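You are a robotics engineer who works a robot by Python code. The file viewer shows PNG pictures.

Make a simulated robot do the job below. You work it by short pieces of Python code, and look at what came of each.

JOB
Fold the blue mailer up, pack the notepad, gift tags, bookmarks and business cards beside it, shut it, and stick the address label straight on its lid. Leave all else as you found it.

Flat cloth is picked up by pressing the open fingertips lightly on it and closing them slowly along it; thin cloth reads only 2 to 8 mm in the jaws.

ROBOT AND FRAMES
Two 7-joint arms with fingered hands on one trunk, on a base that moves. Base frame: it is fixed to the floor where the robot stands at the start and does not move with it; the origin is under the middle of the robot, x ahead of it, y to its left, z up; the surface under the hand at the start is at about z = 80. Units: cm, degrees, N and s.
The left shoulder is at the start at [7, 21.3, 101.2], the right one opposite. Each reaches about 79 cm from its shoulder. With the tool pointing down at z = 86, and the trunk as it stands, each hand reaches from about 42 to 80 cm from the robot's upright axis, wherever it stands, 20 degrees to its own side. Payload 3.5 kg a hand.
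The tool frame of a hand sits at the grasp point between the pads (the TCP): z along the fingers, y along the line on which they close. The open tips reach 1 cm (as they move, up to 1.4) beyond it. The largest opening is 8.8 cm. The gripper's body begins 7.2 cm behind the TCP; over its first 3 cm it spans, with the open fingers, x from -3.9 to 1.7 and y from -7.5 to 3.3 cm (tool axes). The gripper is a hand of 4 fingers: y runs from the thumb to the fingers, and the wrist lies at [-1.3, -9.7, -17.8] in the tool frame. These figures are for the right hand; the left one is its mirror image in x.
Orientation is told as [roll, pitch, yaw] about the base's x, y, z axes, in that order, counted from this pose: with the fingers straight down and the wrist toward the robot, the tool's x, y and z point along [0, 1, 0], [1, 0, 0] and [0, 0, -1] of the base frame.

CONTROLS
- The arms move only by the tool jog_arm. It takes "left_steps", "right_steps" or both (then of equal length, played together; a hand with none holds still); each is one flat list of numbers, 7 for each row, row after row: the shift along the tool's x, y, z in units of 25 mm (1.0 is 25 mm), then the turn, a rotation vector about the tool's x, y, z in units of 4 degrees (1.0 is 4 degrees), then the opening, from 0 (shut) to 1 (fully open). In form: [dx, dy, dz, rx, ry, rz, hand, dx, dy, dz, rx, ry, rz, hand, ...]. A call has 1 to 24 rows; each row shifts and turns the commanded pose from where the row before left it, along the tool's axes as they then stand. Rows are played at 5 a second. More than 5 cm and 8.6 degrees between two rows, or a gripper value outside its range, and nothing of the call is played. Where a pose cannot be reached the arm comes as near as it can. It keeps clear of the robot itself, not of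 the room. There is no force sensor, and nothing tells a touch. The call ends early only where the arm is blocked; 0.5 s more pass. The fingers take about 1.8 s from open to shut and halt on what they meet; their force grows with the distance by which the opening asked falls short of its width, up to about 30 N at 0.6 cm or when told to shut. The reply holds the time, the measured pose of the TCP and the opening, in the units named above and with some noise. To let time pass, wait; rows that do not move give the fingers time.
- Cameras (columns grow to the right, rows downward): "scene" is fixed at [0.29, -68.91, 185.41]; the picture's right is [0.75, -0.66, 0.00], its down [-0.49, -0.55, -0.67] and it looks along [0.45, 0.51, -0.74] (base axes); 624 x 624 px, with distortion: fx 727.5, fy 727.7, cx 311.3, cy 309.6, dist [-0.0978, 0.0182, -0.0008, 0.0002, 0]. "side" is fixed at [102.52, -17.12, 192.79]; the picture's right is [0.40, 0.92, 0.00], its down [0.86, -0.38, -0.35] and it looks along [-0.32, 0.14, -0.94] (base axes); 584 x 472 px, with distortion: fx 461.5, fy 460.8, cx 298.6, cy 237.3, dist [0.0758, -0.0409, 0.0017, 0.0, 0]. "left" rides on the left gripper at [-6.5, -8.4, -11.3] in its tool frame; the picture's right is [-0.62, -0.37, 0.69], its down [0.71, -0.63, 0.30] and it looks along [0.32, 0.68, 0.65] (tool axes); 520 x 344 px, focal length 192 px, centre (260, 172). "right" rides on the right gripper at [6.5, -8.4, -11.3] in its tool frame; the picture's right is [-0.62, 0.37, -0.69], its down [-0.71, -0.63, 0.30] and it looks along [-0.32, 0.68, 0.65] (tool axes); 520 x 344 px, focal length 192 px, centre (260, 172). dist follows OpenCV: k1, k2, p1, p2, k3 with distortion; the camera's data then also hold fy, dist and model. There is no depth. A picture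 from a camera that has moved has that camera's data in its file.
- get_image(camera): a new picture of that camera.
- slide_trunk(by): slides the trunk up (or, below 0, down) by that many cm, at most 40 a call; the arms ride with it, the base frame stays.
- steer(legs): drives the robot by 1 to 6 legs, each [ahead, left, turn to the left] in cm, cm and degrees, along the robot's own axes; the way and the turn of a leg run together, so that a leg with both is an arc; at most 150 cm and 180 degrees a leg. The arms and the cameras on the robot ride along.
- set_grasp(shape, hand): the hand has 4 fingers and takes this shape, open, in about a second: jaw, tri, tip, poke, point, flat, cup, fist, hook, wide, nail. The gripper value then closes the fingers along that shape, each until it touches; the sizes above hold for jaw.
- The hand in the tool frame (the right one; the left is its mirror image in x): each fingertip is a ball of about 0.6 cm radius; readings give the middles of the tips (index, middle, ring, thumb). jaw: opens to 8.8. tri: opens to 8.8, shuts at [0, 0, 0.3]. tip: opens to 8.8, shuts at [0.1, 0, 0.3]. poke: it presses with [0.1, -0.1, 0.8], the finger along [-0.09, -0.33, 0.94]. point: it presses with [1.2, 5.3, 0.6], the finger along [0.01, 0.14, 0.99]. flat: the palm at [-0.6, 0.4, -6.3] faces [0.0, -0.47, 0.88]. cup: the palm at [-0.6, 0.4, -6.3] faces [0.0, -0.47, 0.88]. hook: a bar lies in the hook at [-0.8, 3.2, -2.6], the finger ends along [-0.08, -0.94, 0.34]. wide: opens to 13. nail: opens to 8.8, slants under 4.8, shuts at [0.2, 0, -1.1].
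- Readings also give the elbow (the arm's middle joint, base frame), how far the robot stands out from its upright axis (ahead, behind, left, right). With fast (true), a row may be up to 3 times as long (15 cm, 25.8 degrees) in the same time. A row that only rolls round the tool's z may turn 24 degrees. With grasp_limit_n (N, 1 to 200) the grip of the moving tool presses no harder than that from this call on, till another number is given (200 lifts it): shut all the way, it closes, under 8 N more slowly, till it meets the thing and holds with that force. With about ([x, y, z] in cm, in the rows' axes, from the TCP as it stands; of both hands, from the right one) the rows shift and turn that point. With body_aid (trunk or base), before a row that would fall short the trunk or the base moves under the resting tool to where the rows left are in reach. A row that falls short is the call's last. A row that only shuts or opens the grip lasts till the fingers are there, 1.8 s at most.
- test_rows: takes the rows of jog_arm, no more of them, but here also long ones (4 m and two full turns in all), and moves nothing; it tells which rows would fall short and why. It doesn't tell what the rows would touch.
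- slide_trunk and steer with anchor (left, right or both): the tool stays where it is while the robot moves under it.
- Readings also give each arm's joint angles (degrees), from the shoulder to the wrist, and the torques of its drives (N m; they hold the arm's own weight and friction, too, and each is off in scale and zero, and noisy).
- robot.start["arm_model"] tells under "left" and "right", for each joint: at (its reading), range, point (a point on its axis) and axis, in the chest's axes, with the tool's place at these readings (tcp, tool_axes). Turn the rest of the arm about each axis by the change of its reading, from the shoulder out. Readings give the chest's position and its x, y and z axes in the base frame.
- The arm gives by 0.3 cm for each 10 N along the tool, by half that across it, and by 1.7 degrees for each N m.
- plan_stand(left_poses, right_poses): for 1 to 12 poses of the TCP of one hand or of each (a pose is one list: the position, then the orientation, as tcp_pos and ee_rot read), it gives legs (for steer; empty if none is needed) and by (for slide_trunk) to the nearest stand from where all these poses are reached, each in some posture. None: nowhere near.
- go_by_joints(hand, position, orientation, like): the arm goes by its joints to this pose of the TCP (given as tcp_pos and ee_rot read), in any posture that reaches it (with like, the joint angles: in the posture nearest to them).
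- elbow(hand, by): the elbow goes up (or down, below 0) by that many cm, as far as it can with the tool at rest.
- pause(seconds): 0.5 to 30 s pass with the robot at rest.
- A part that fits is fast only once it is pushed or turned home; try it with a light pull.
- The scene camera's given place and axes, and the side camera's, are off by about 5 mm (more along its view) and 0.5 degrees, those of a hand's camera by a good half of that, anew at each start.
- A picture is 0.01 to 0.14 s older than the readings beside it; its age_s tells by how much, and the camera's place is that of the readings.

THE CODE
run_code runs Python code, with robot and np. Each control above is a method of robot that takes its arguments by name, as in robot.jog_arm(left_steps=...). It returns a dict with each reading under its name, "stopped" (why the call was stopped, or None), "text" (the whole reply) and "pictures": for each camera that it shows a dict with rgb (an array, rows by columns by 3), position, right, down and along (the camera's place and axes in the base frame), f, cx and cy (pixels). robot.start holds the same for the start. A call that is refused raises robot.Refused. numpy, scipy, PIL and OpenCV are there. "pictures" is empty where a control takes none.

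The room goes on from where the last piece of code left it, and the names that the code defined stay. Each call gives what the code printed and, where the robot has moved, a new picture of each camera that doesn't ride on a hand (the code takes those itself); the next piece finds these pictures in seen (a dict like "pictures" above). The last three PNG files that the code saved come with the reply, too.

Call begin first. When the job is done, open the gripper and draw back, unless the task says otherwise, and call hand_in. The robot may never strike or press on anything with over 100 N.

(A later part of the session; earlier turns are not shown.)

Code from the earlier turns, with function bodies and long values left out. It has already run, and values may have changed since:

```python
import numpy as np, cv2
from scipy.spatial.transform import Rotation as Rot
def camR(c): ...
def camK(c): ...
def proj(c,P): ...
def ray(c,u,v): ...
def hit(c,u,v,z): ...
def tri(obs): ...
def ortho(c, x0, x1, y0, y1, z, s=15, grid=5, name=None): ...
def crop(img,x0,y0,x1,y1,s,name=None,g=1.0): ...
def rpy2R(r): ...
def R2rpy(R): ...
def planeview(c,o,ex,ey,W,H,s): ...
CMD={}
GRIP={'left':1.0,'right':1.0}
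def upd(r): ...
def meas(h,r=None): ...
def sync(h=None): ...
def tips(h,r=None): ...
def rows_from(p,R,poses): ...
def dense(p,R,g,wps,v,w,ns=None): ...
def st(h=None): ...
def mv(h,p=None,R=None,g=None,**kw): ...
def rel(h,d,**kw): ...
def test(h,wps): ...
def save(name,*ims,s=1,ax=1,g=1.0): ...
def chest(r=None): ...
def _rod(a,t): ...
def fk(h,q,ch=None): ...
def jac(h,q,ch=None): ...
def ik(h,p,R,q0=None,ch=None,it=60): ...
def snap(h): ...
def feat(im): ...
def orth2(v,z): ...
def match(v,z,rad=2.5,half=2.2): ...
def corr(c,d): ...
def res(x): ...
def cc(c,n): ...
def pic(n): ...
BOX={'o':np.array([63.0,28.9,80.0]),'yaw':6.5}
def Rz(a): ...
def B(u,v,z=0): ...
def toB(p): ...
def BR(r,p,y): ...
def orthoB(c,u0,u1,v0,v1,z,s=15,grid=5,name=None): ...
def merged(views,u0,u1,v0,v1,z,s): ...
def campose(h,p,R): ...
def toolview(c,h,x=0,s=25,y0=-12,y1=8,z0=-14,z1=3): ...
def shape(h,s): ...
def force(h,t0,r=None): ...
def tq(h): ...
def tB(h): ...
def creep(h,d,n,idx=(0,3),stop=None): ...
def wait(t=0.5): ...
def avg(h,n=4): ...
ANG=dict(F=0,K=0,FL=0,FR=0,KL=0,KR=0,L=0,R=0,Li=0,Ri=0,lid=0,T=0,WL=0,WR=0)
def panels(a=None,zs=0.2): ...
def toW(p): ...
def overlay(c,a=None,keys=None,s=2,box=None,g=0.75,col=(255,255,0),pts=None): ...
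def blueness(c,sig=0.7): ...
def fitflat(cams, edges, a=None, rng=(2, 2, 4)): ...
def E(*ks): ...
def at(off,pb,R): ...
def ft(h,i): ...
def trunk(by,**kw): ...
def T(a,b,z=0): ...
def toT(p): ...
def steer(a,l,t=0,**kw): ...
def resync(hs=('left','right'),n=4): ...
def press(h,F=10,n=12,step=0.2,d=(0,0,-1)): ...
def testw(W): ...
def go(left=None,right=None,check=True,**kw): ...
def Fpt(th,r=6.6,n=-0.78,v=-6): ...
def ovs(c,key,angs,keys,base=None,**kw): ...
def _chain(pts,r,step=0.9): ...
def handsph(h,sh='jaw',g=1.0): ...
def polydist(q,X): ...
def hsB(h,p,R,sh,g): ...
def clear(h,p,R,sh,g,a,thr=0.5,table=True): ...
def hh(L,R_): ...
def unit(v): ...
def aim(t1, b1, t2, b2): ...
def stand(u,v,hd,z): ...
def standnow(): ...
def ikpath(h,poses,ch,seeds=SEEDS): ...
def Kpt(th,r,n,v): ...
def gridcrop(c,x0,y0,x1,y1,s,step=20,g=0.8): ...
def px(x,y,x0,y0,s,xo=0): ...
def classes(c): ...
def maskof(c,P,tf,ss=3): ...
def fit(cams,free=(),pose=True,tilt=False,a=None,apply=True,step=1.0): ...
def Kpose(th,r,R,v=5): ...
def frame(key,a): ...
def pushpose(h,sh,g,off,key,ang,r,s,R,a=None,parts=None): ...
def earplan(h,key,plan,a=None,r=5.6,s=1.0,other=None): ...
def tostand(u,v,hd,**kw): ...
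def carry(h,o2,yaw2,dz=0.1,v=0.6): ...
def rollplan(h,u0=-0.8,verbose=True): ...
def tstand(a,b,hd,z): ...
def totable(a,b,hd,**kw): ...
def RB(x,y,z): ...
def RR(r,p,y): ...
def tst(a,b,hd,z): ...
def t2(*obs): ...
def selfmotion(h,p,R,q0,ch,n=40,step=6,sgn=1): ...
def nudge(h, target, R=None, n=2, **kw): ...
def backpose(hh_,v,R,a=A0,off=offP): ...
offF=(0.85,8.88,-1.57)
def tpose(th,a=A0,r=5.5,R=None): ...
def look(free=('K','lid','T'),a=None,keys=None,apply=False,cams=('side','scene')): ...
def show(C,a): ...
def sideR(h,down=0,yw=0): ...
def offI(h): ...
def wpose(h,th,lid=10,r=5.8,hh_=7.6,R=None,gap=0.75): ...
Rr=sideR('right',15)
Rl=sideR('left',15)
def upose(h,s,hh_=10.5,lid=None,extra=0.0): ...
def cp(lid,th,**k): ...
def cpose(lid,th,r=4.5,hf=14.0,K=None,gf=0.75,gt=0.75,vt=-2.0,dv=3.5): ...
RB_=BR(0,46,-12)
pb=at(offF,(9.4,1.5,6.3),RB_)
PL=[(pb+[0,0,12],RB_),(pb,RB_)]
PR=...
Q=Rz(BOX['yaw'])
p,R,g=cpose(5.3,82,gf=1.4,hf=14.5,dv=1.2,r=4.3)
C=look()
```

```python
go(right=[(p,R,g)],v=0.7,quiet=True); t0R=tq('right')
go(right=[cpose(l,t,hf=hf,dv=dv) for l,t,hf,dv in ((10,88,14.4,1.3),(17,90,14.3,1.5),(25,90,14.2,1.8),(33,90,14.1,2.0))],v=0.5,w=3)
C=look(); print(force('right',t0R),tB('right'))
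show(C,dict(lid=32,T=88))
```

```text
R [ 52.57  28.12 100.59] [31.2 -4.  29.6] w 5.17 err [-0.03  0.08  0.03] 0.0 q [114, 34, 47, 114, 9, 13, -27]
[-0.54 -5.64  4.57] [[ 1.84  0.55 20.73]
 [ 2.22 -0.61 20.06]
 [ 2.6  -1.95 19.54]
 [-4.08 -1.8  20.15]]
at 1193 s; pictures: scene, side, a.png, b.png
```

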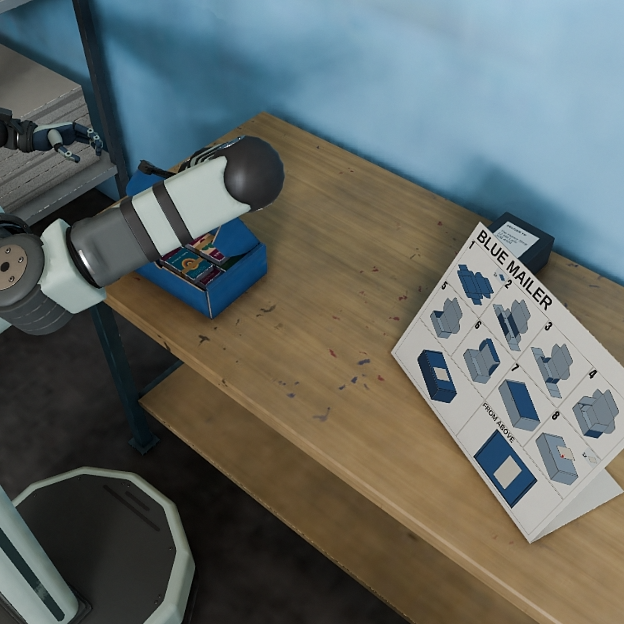

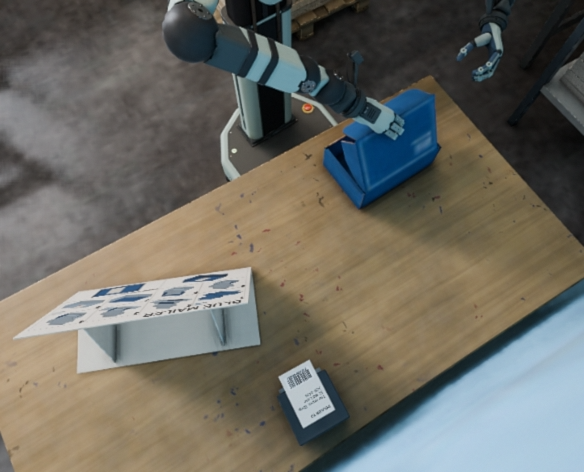

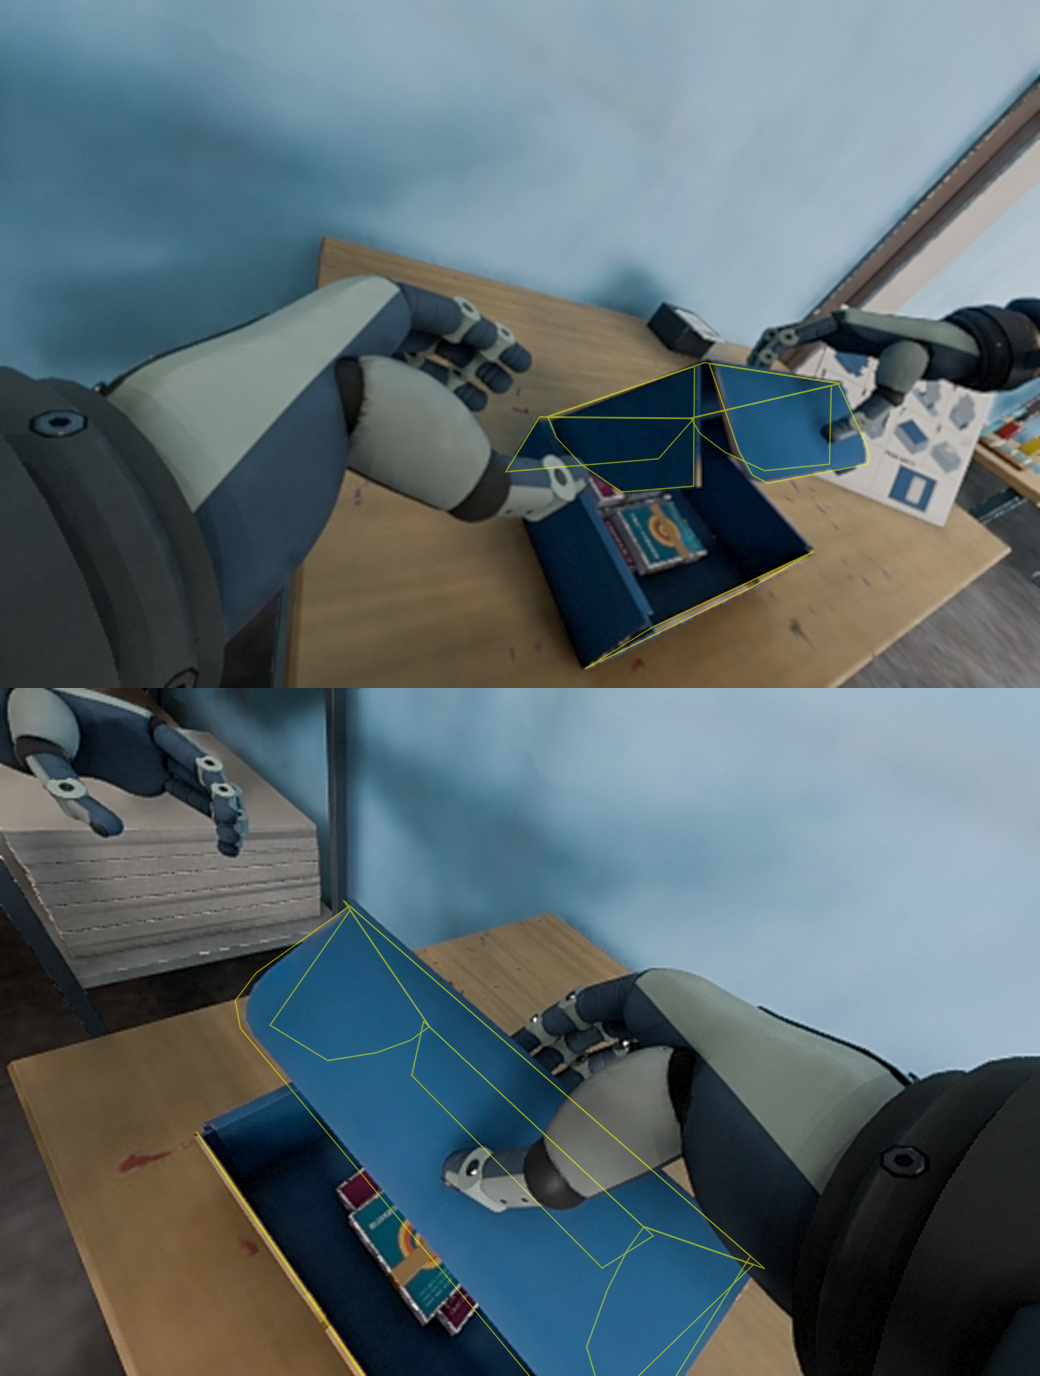

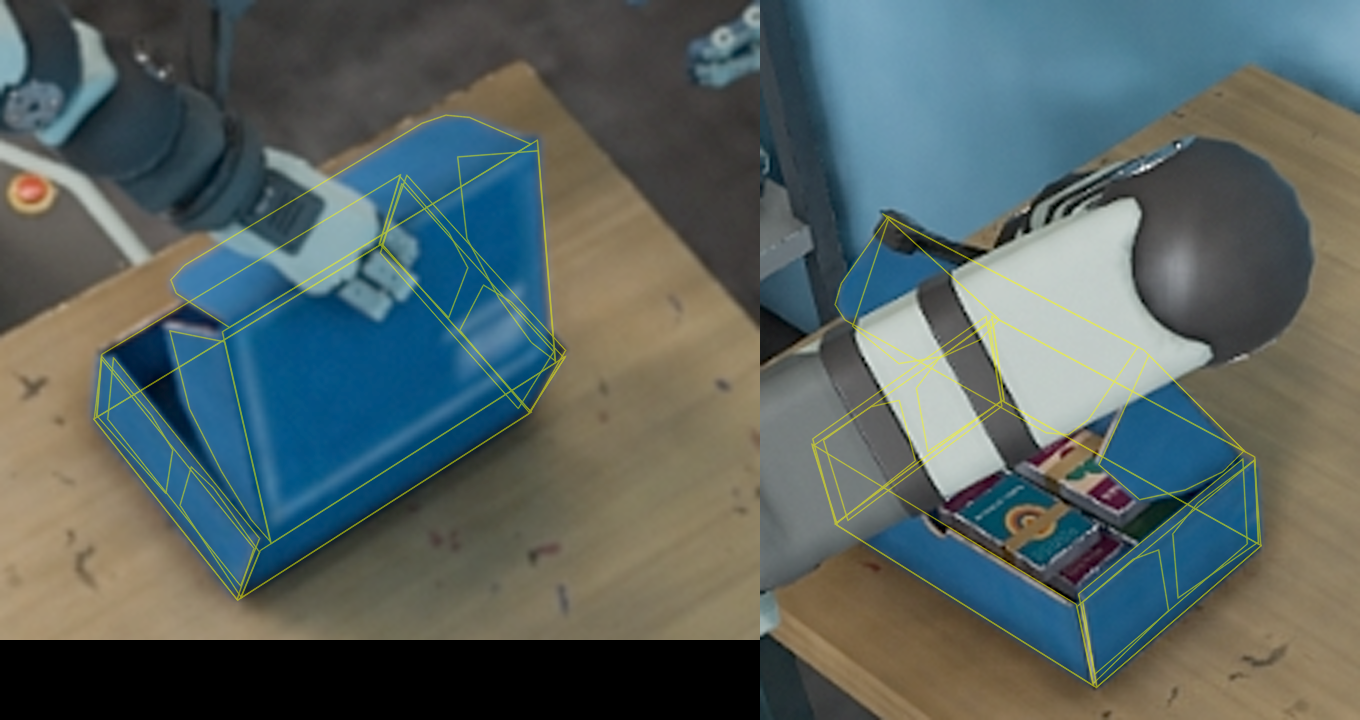

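```python
go(right=[cpose(l,t,hf=hf,dv=dv) for l,t,hf,dv in ((41,89,14.0,2.2),(49,88,13.8,2.4),(57,87,13.6,2.5))],v=0.5,w=3)
C=look(); print(force('right',t0R),tB('right'))
show(C,dict(lid=56.5,T=88))
```

```text
R [48.6  27.58 95.38] [ 21.4 -20.1  34.3] w 5.45 err [ 0.09  0.05 -0.18] 0.2 q [100, 36, 41, 124, -15, 38, -63]
[ 3.49 -0.79  0.  ] [[-2.42  0.92 16.31]
 [-1.8  -0.25 15.87]
 [-1.37 -1.55 15.53]
 [-7.93 -1.75 14.09]]
at 1197 s; pictures: scene, side, a.png, b.png
```

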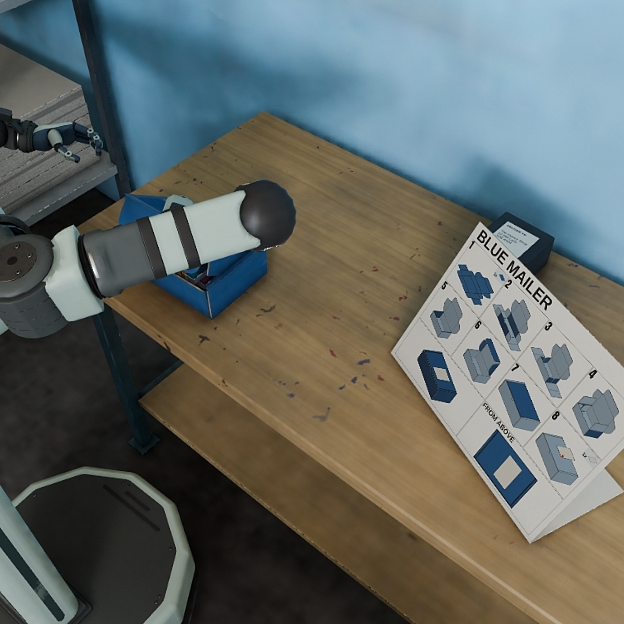

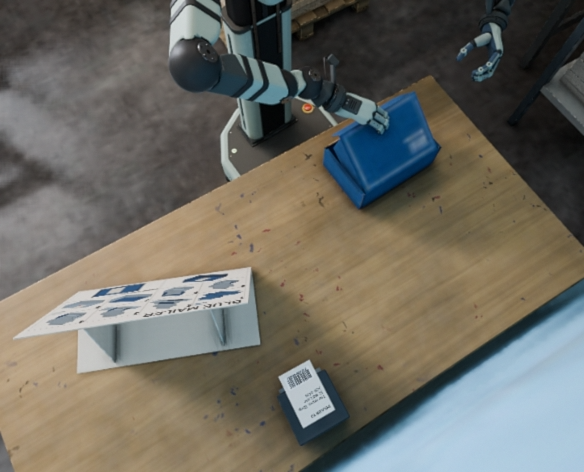

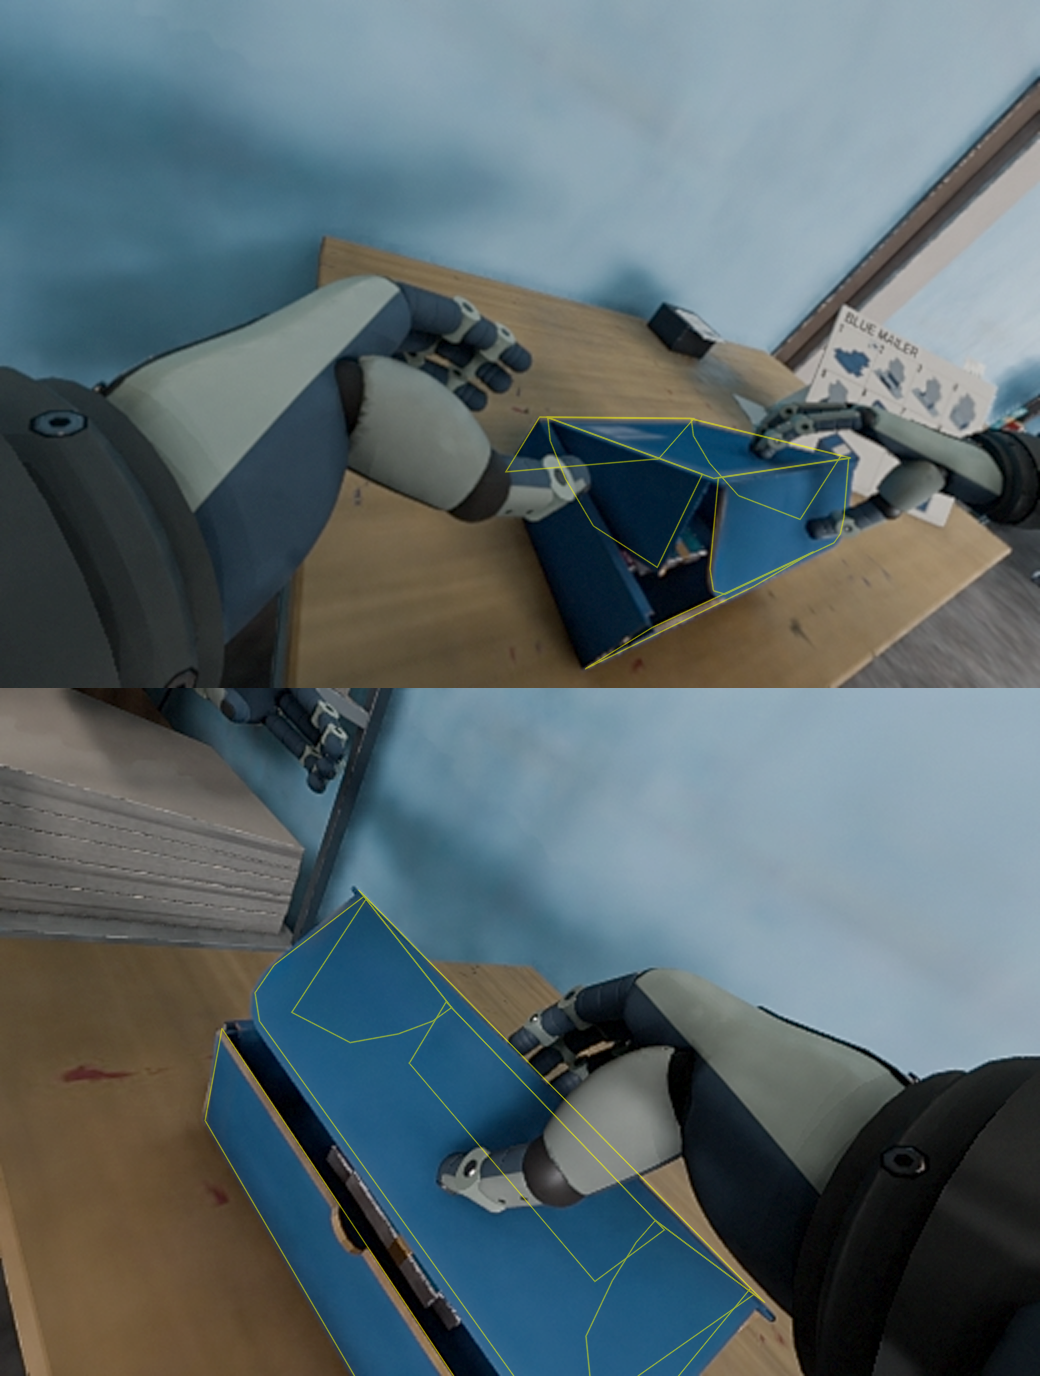

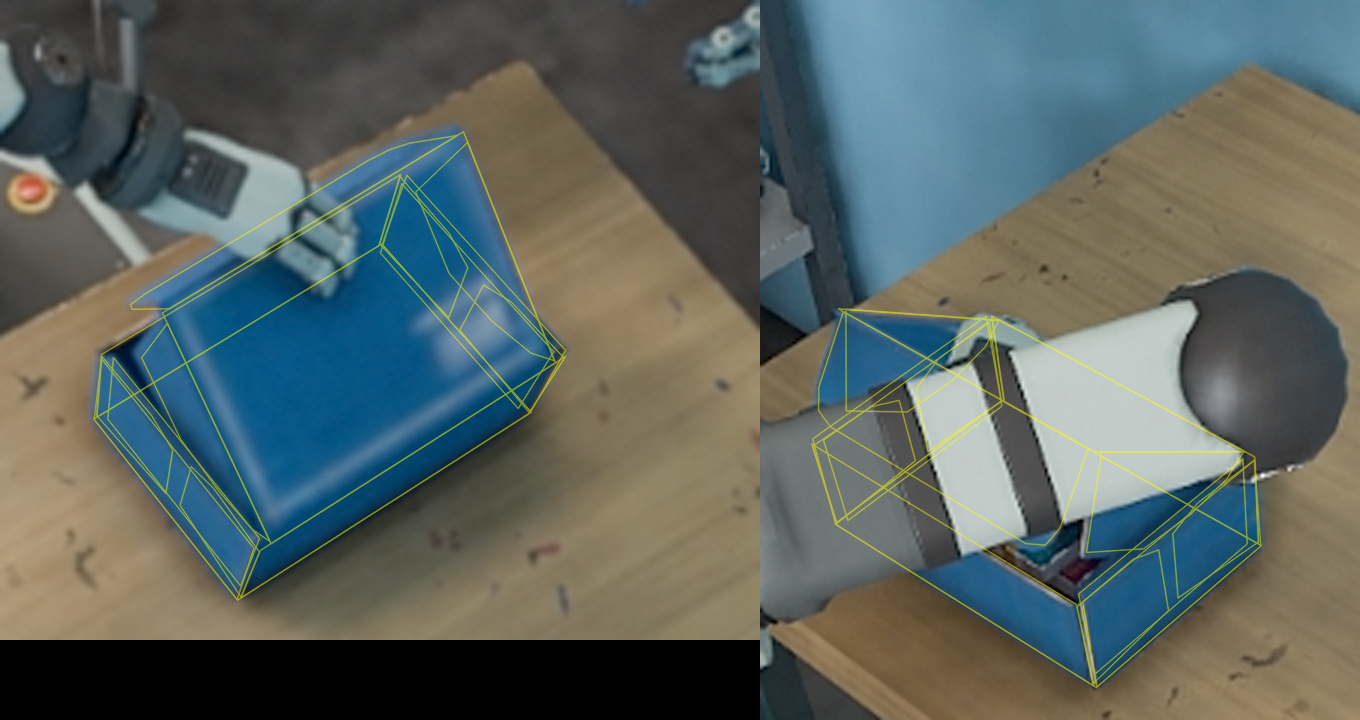

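```python
shape('left','flat')
RB_=BR(0,52,-6); pb=at(offF,(10,0.0,5.8),RB_)
nm,X,rr=hsB('left',pb,RB_,'flat',1); P=panels({'lid':57,'T':87}); d=min((polydist(P[k],X)-rr-0.13).min() for k in ('K','lid')); print('gap',d)
pb=pb-Q@[d,0,0]; print(toB(pb),clear('left',pb,RB_,'flat',1,{'lid':57,'T':87},1.5))
W=[(B(-1,18,27),BR(-30,25,-6),1),(pb+Q@[1.5,5,14],RB_,1),(pb+Q@[1.5,0,8],RB_,1),(pb+Q@[1.2,0,0],RB_,1)]
D,_=dense(*CMD['left'],1,W,2,6)
print(min(hh((p_,R_,'flat',1),(*CMD['right'],'jaw',GRIP['right']))[0] for p_,R_,_ in D),[clear('left',p_,R_,'flat',1,{'lid':57,'T':87},1.0) for p_,R_,_ in D if clear('left',p_,R_,'flat',1,{'lid':57,'T':87},1.0)])
go(left=W,v=2.2); print(tB('left'))
C=look(); show(C,dict(lid=56.5,T=87))
```

```text
gap 0.08840160897732141
[ 3.16 -0.14 11.83] K:idx0.0,idxtip0.1,ring0.3 lid:idx0.1,mid0.4,ring0.4
7.6 []
Traceback (most recent call last):
  File "code189", line 8, in <module>
    go(left=W,v=2.2); print(tB('left'))
    ~~^^^^^^^^^^^^^^
RuntimeError: not played: left hand would fall short: row 3, 4 (row 3: the arm is stretched; short by 3.0 cm and 0.0 degrees; no clear posture reaches the last pose from here; it does with the base 10.0 cm ahead and 0.0 to the left; it does with the tool turned by [3.0, -30.0, 0.0] degrees about the base axes; with body_aid the robot looks for a place from which the rows are in reach)
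at 1198 s; pictures: scene, side
```

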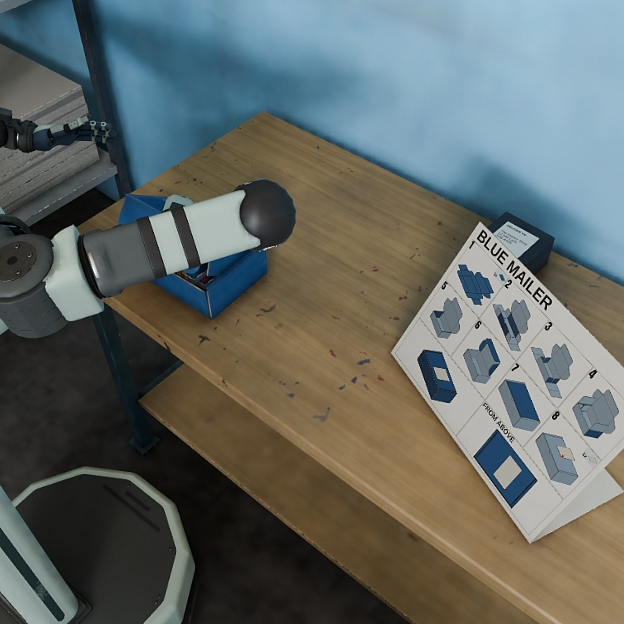

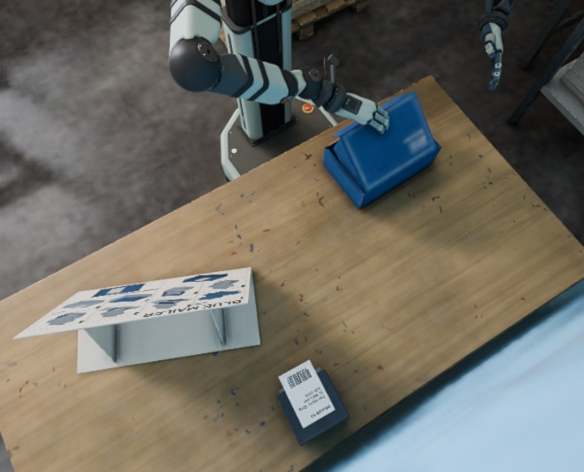

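```python
def rollB(R,a): return Q@Rot.from_euler('x',a,degrees=True).as_matrix()@Q.T@R
RB_=rollB(BR(0,46,0),-30); pb=at(offF,(11,-1.5,5.6),RB_)
for i in range(3):
    nm,X,rr=hsB('left',pb,RB_,'flat',1); d=min((polydist(P[k],X)-rr-0.13).min() for k in ('K','lid')); pb=pb-Q@[d,0,0]
print(toB(pb),toB(pb+RB_@[1.3,-9.7,-17.8]),clear('left',pb,RB_,'flat',1,{'lid':57,'T':87},1.5))
W=[(B(-1,18,25),BR(-40,25,-6),1),(pb+Q@[1.5,5,12],RB_,1),(pb+Q@[1.5,2,6],RB_,1),(pb+Q@[1.2,0,0],RB_,1)]
D,_=dense(*CMD['left'],1,W,2,6)
print(min(hh((p_,R_,'flat',1),(*CMD['right'],'jaw',GRIP['right']))[0] for p_,R_,_ in D),[clear('left',p_,R_,'flat',1,{'lid':57,'T':87},1.0) for p_,R_,_ in D if clear('left',p_,R_,'flat',1,{'lid':57,'T':87},1.0)])
go(left=W,v=2.2); print(tB('left'))
C=look(); show(C,dict(lid=56.5,T=87))
```

```text
[ 2.83  0.41 10.61] [ 8.9  11.21 26.71] K:ring0.0,idx0.2,mid0.2 lid:ring0.0,idx0.2,mid0.2
7.8 []
L [57.28 30.4  90.71] [-39.4  38.7 -16.5] w 8.05 err [ 0.03 -0.12  0.1 ] 0.3 q [88, -1, 51, 35, 40, -56, -33]
[[11.04 -2.67  7.48]
 [11.37 -1.57  5.7 ]
 [11.26  0.46  5.44]
 [10.19 -2.95 11.84]]
at 1203 s; pictures: scene, side, a.png, b.png
```

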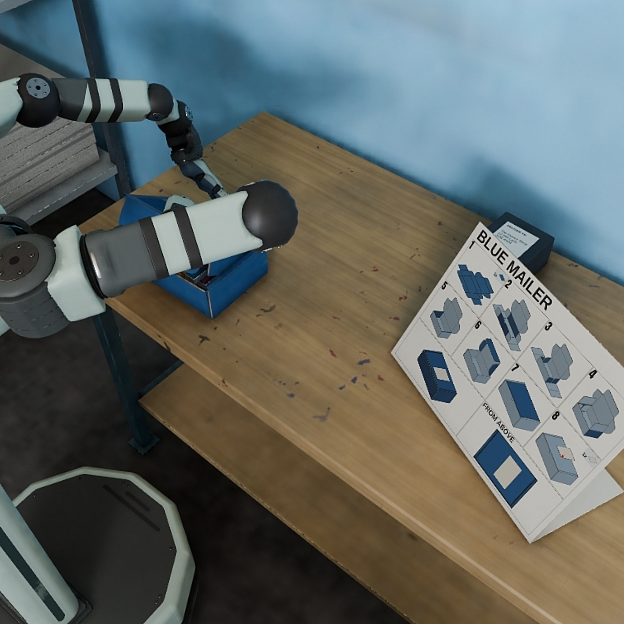

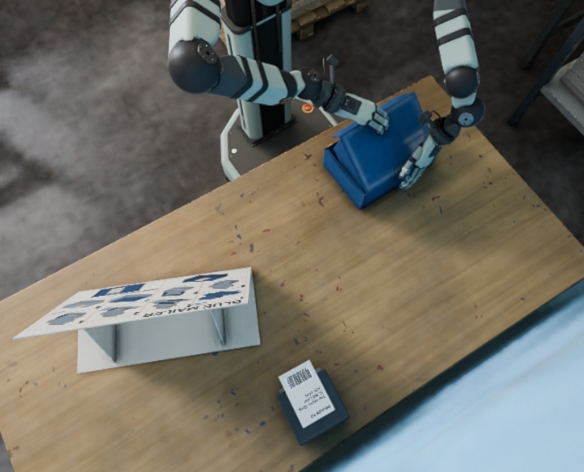

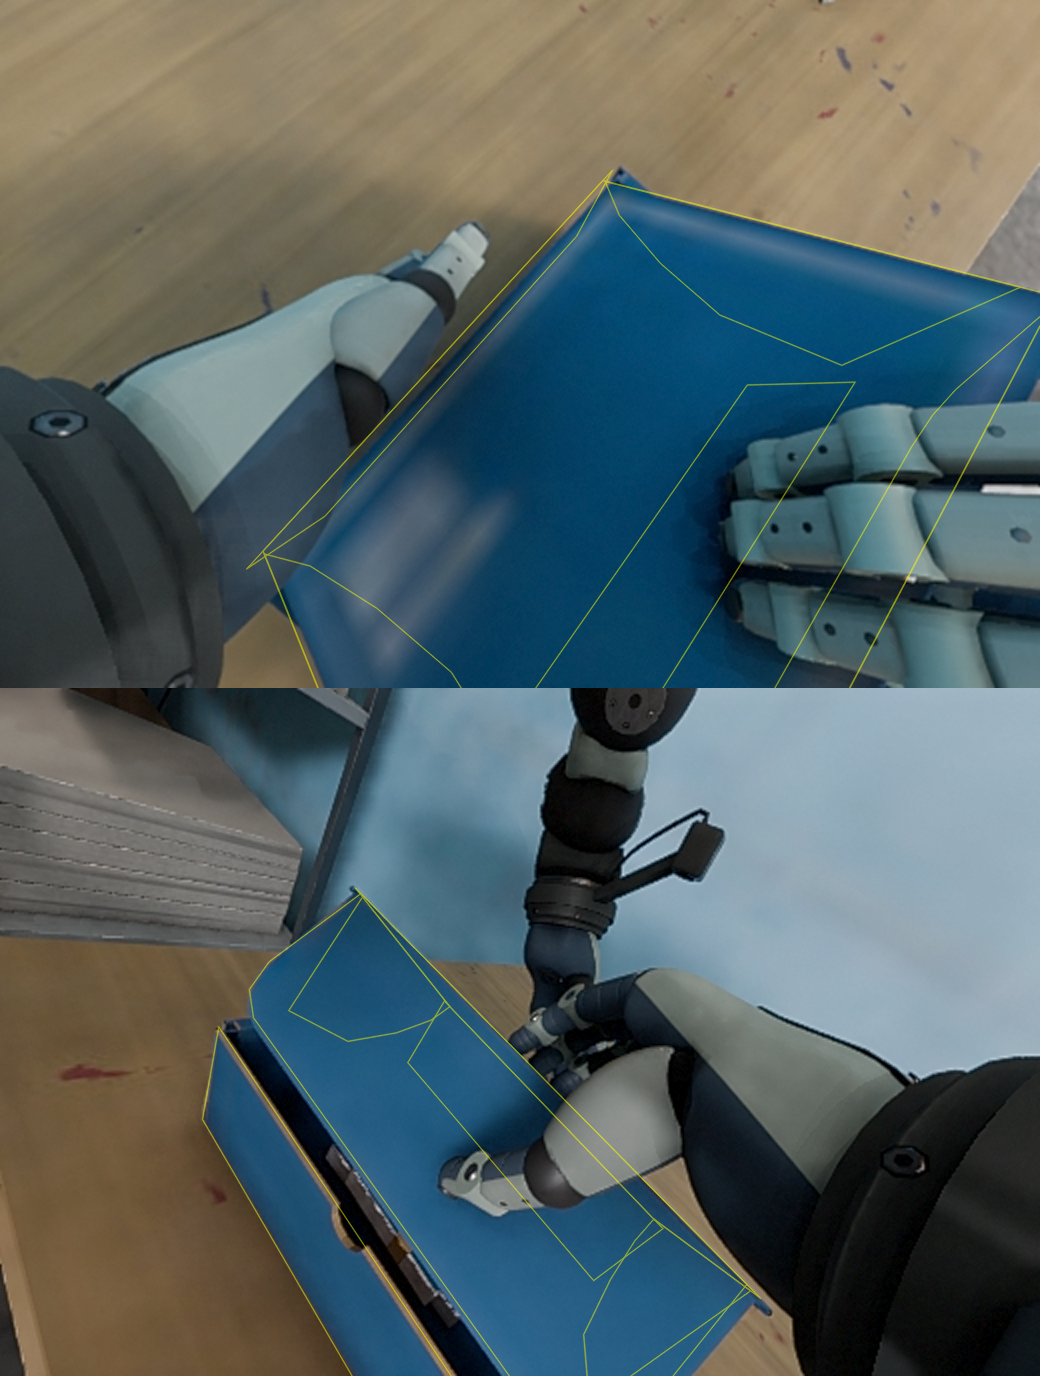

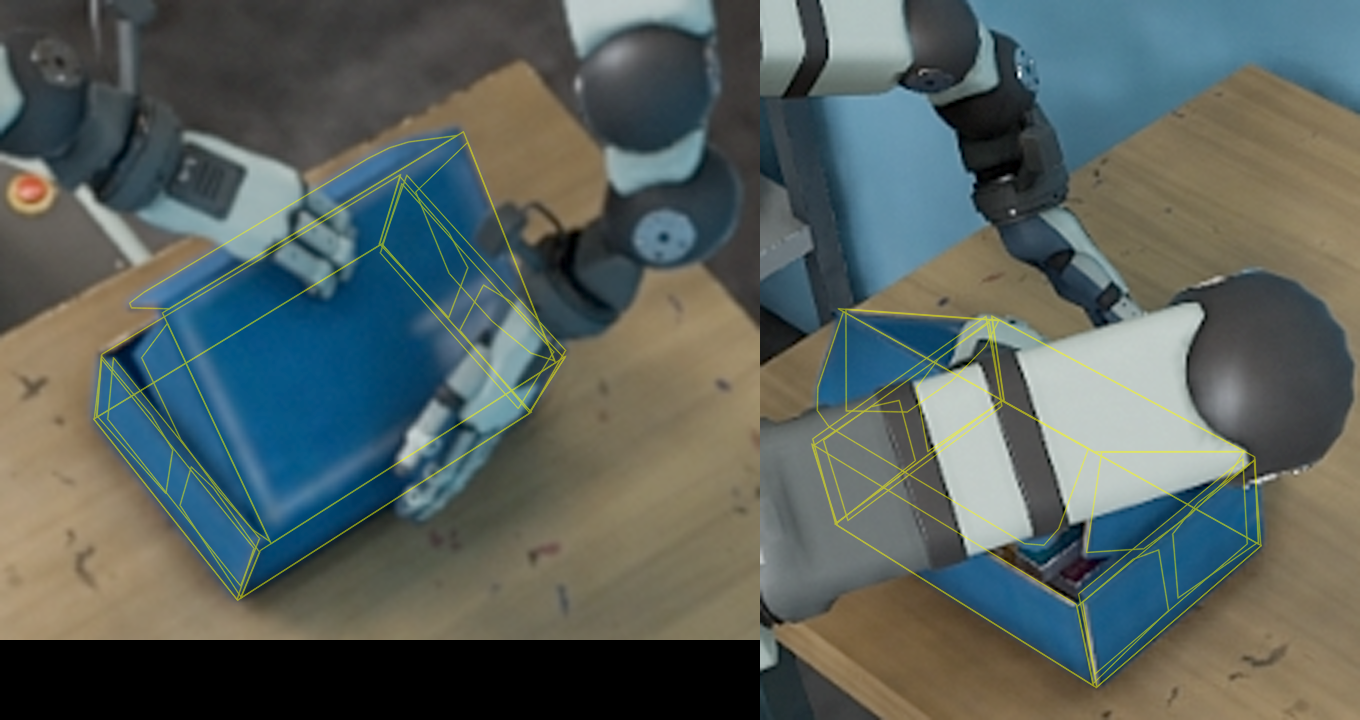

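```python
mv('left',pb-Q@[0.15,0,0],RB_,1,v=0.5); print(tB('left'))
t0L=tq('left'); t0R=tq('right')
go(right=[cpose(l,t,hf=13.5,dv=2.5) for l,t in ((58,95),(60,102),(63,103))],v=0.3,w=3)
C=look(); print(force('right',t0R),force('left',t0L),tB('right'))
a=dict(lid=62.5,T=100); print(panels(a)['T'][3],panels(a)['F'][1]); show(C,a)
```

```text
L [56.09 30.29 90.7 ] [-39.4  38.6 -16.5] w 8.05 err [0.17 0.03 0.09] 0.3 q [89, 4, 56, 44, 43, -49, -34]
[[ 9.86 -2.56  7.48]
 [10.19 -1.46  5.7 ]
 [10.08  0.57  5.44]
 [ 9.   -2.83 11.84]]
R [48.43 27.21 93.71] [ 26.6 -34.7  39.3] w 5.26 err [ 0.04 -0.24  0.02] 0.4 q [85, 40, 38, 116, -45, 21, -90]
[ 2.67  2.62 -2.5 ] [0.43 0.93 1.4 ] [[-3.3   0.54 15.43]
 [-2.4  -0.35 14.91]
 [-1.46 -1.4  14.66]
 [-7.6  -2.22 11.64]]
[-7.82 -9.    9.09] [ -8.52 -12.35   8.  ]
at 1206 s; pictures: scene, side, a.png, b.png
```

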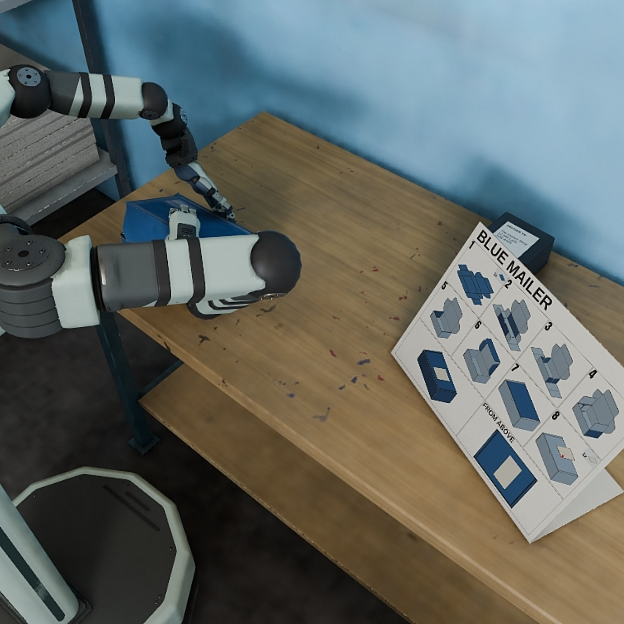

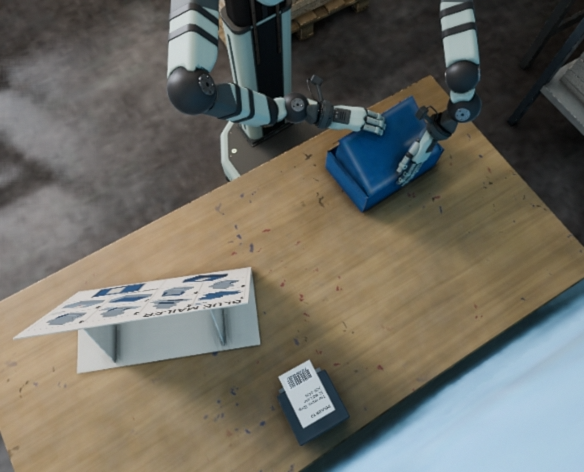

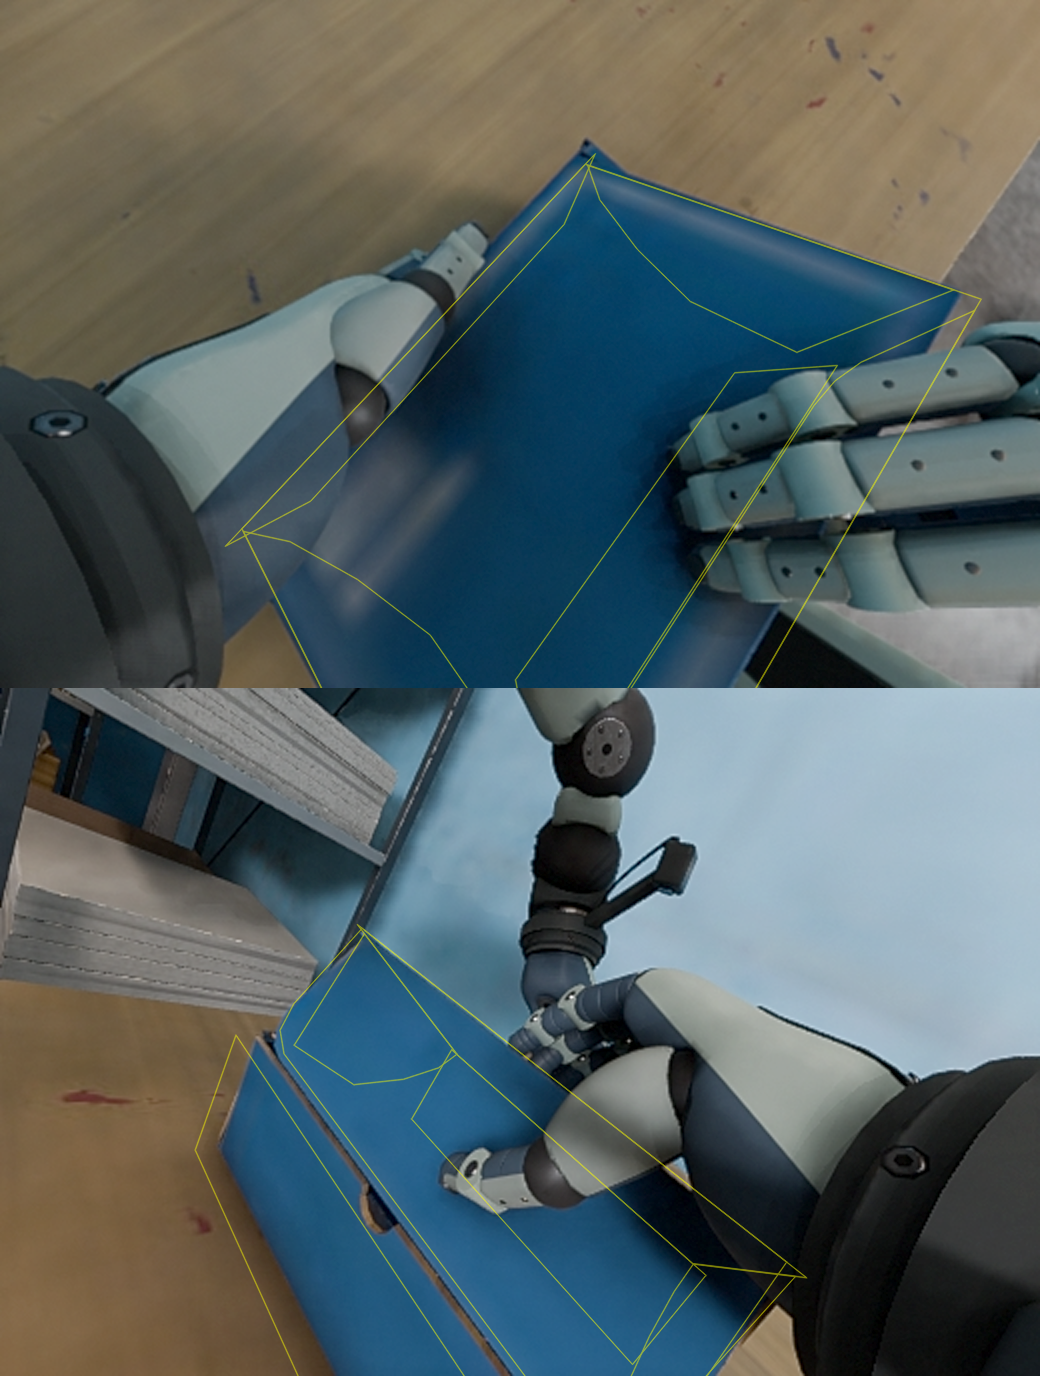

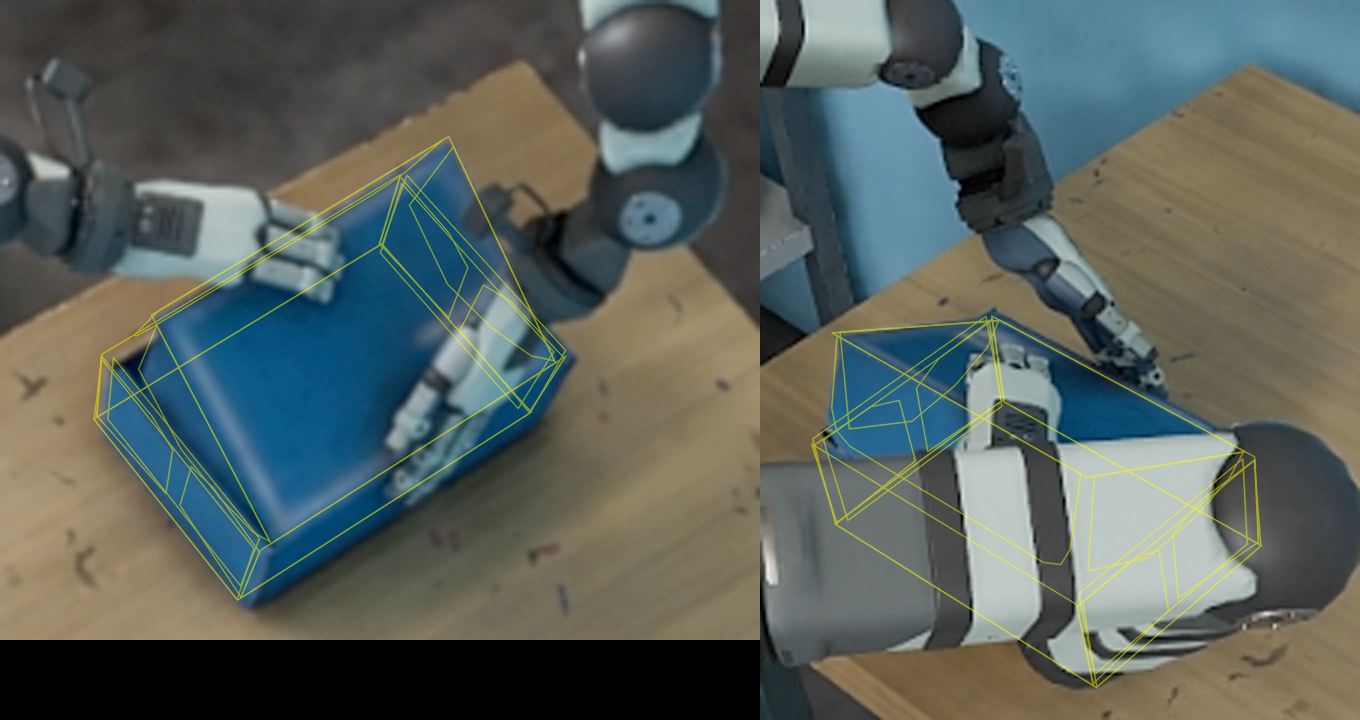

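```python
save('c.png',orthoB(C['right'],-12,0,-14,14,8.0,s=30,grid=1),orthoB(C['left'],4,14,-14,14,8.1,s=30,grid=1),ax=0,g=0.7)
o0=BOX['o'].copy(); BOX['o']=B(0.9,0,0)
a=dict(K=91,lid=60,T=95); print(panels(a)['T'][3],panels(a)['F'][1]); show(C,a); BOX['o']=o0
```

```text
[-8.83 -9.    9.18] [ -8.52 -12.35   8.  ]
at 1206 s; pictures: c.png, a.png, b.png
```

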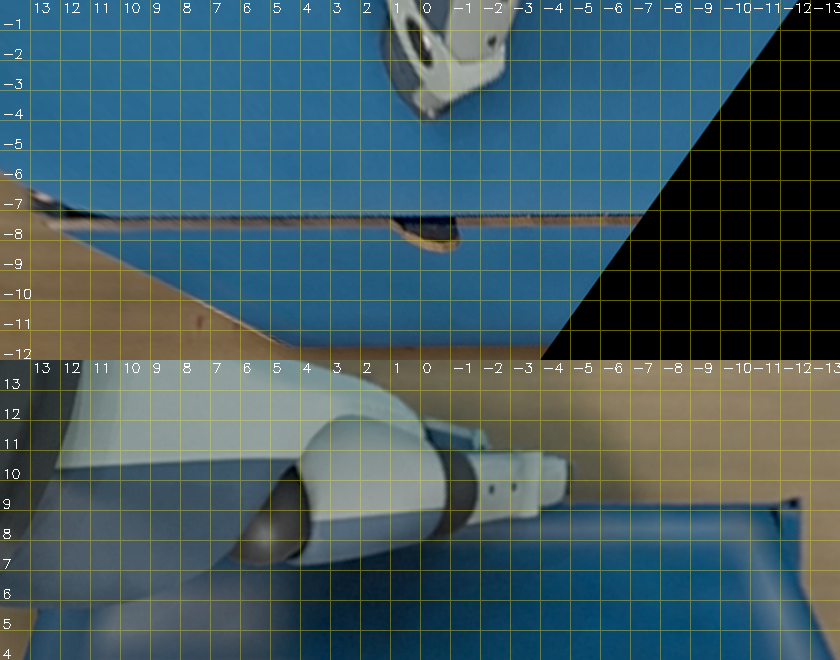

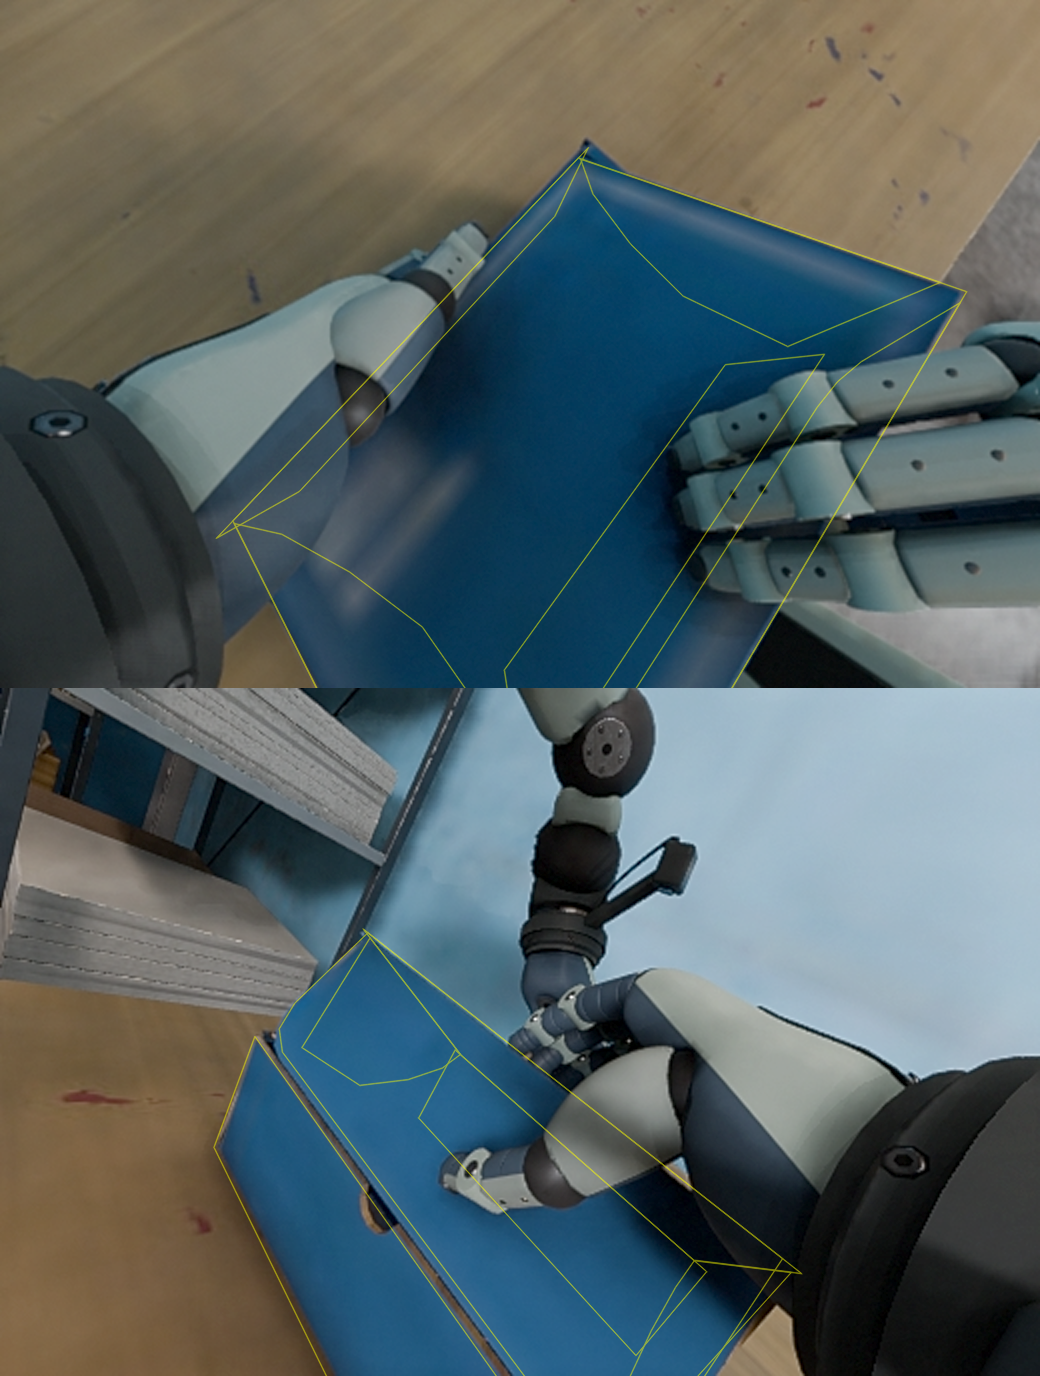

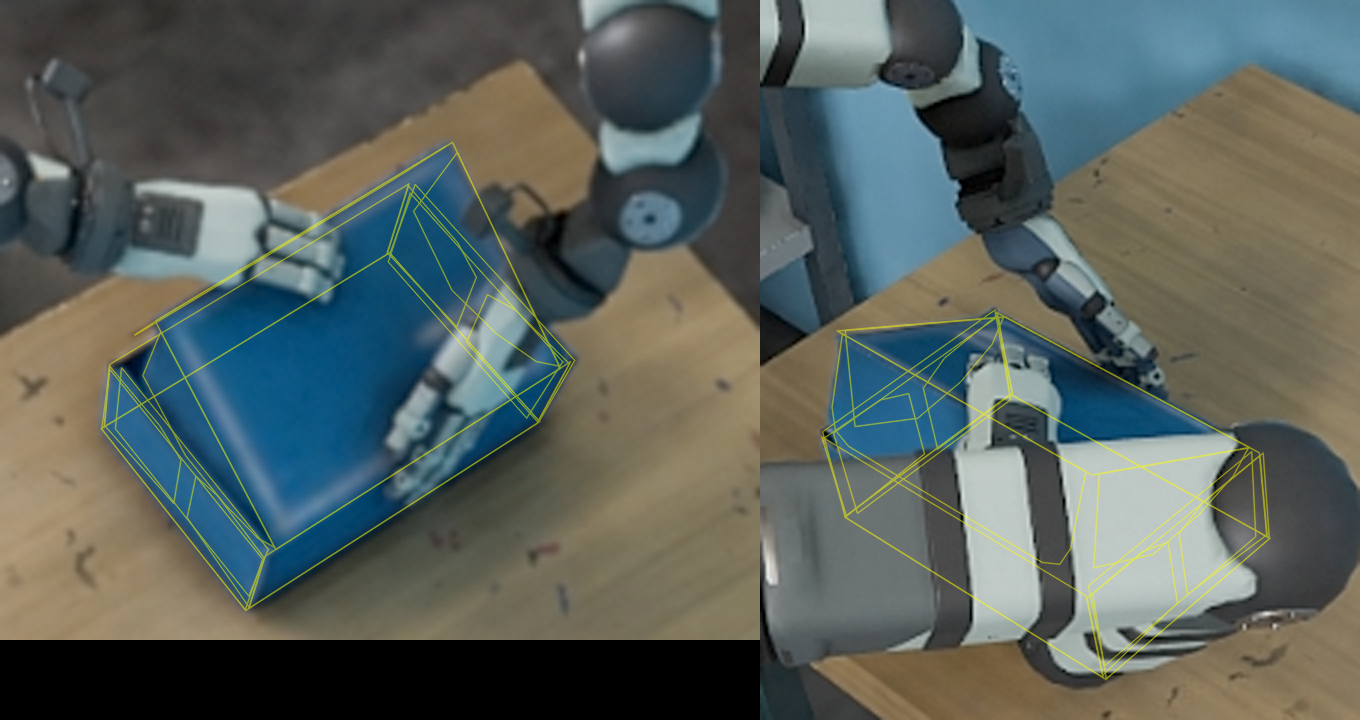

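```python
BOX['o']=B(1.0,0,0); ANG.update(K=91,F=88.5)
t0L=tq('left'); t0R=tq('right')
go(right=[cpose(l,t,hf=13.5,dv=2.5) for l,t in ((58.5,100),(58.5,106))],v=0.25,w=3)
C=look(); print(force('right',t0R),force('left',t0L),tB('right'),tB('left'))
a=dict(lid=58.5,T=104); print(panels(a)['T'][3],panels(a)['F'][1]); show(C,a)
save('c.png',orthoB(C['right'],-12,0,-14,14,8.0,s=30,grid=1),orthoB(C['left'],4,14,-14,14,8.1,s=30,grid=1),ax=0,g=0.7)
```

```text
R [49.29 27.32 93.98] [ 29.  -34.9  40.3] w 5.35 err [ 0.06 -0.28 -0.01] 0.3 q [86, 40, 38, 113, -43, 16, -85]
[-0.3   0.18 -0.61] [1.26 0.16 0.73] [[-3.48  0.51 15.73]
 [-2.55 -0.33 15.17]
 [-1.57 -1.32 14.88]
 [-7.72 -2.31 11.91]] [[ 9.06 -2.66  7.5 ]
 [ 9.2  -1.5   5.78]
 [ 8.95  0.47  5.51]
 [ 7.99 -2.87 11.91]]
[-7.73 -9.    9.22] [ -8.45 -12.35   8.  ]
at 1208 s; pictures: scene, side, a.png, b.png, c.png
```

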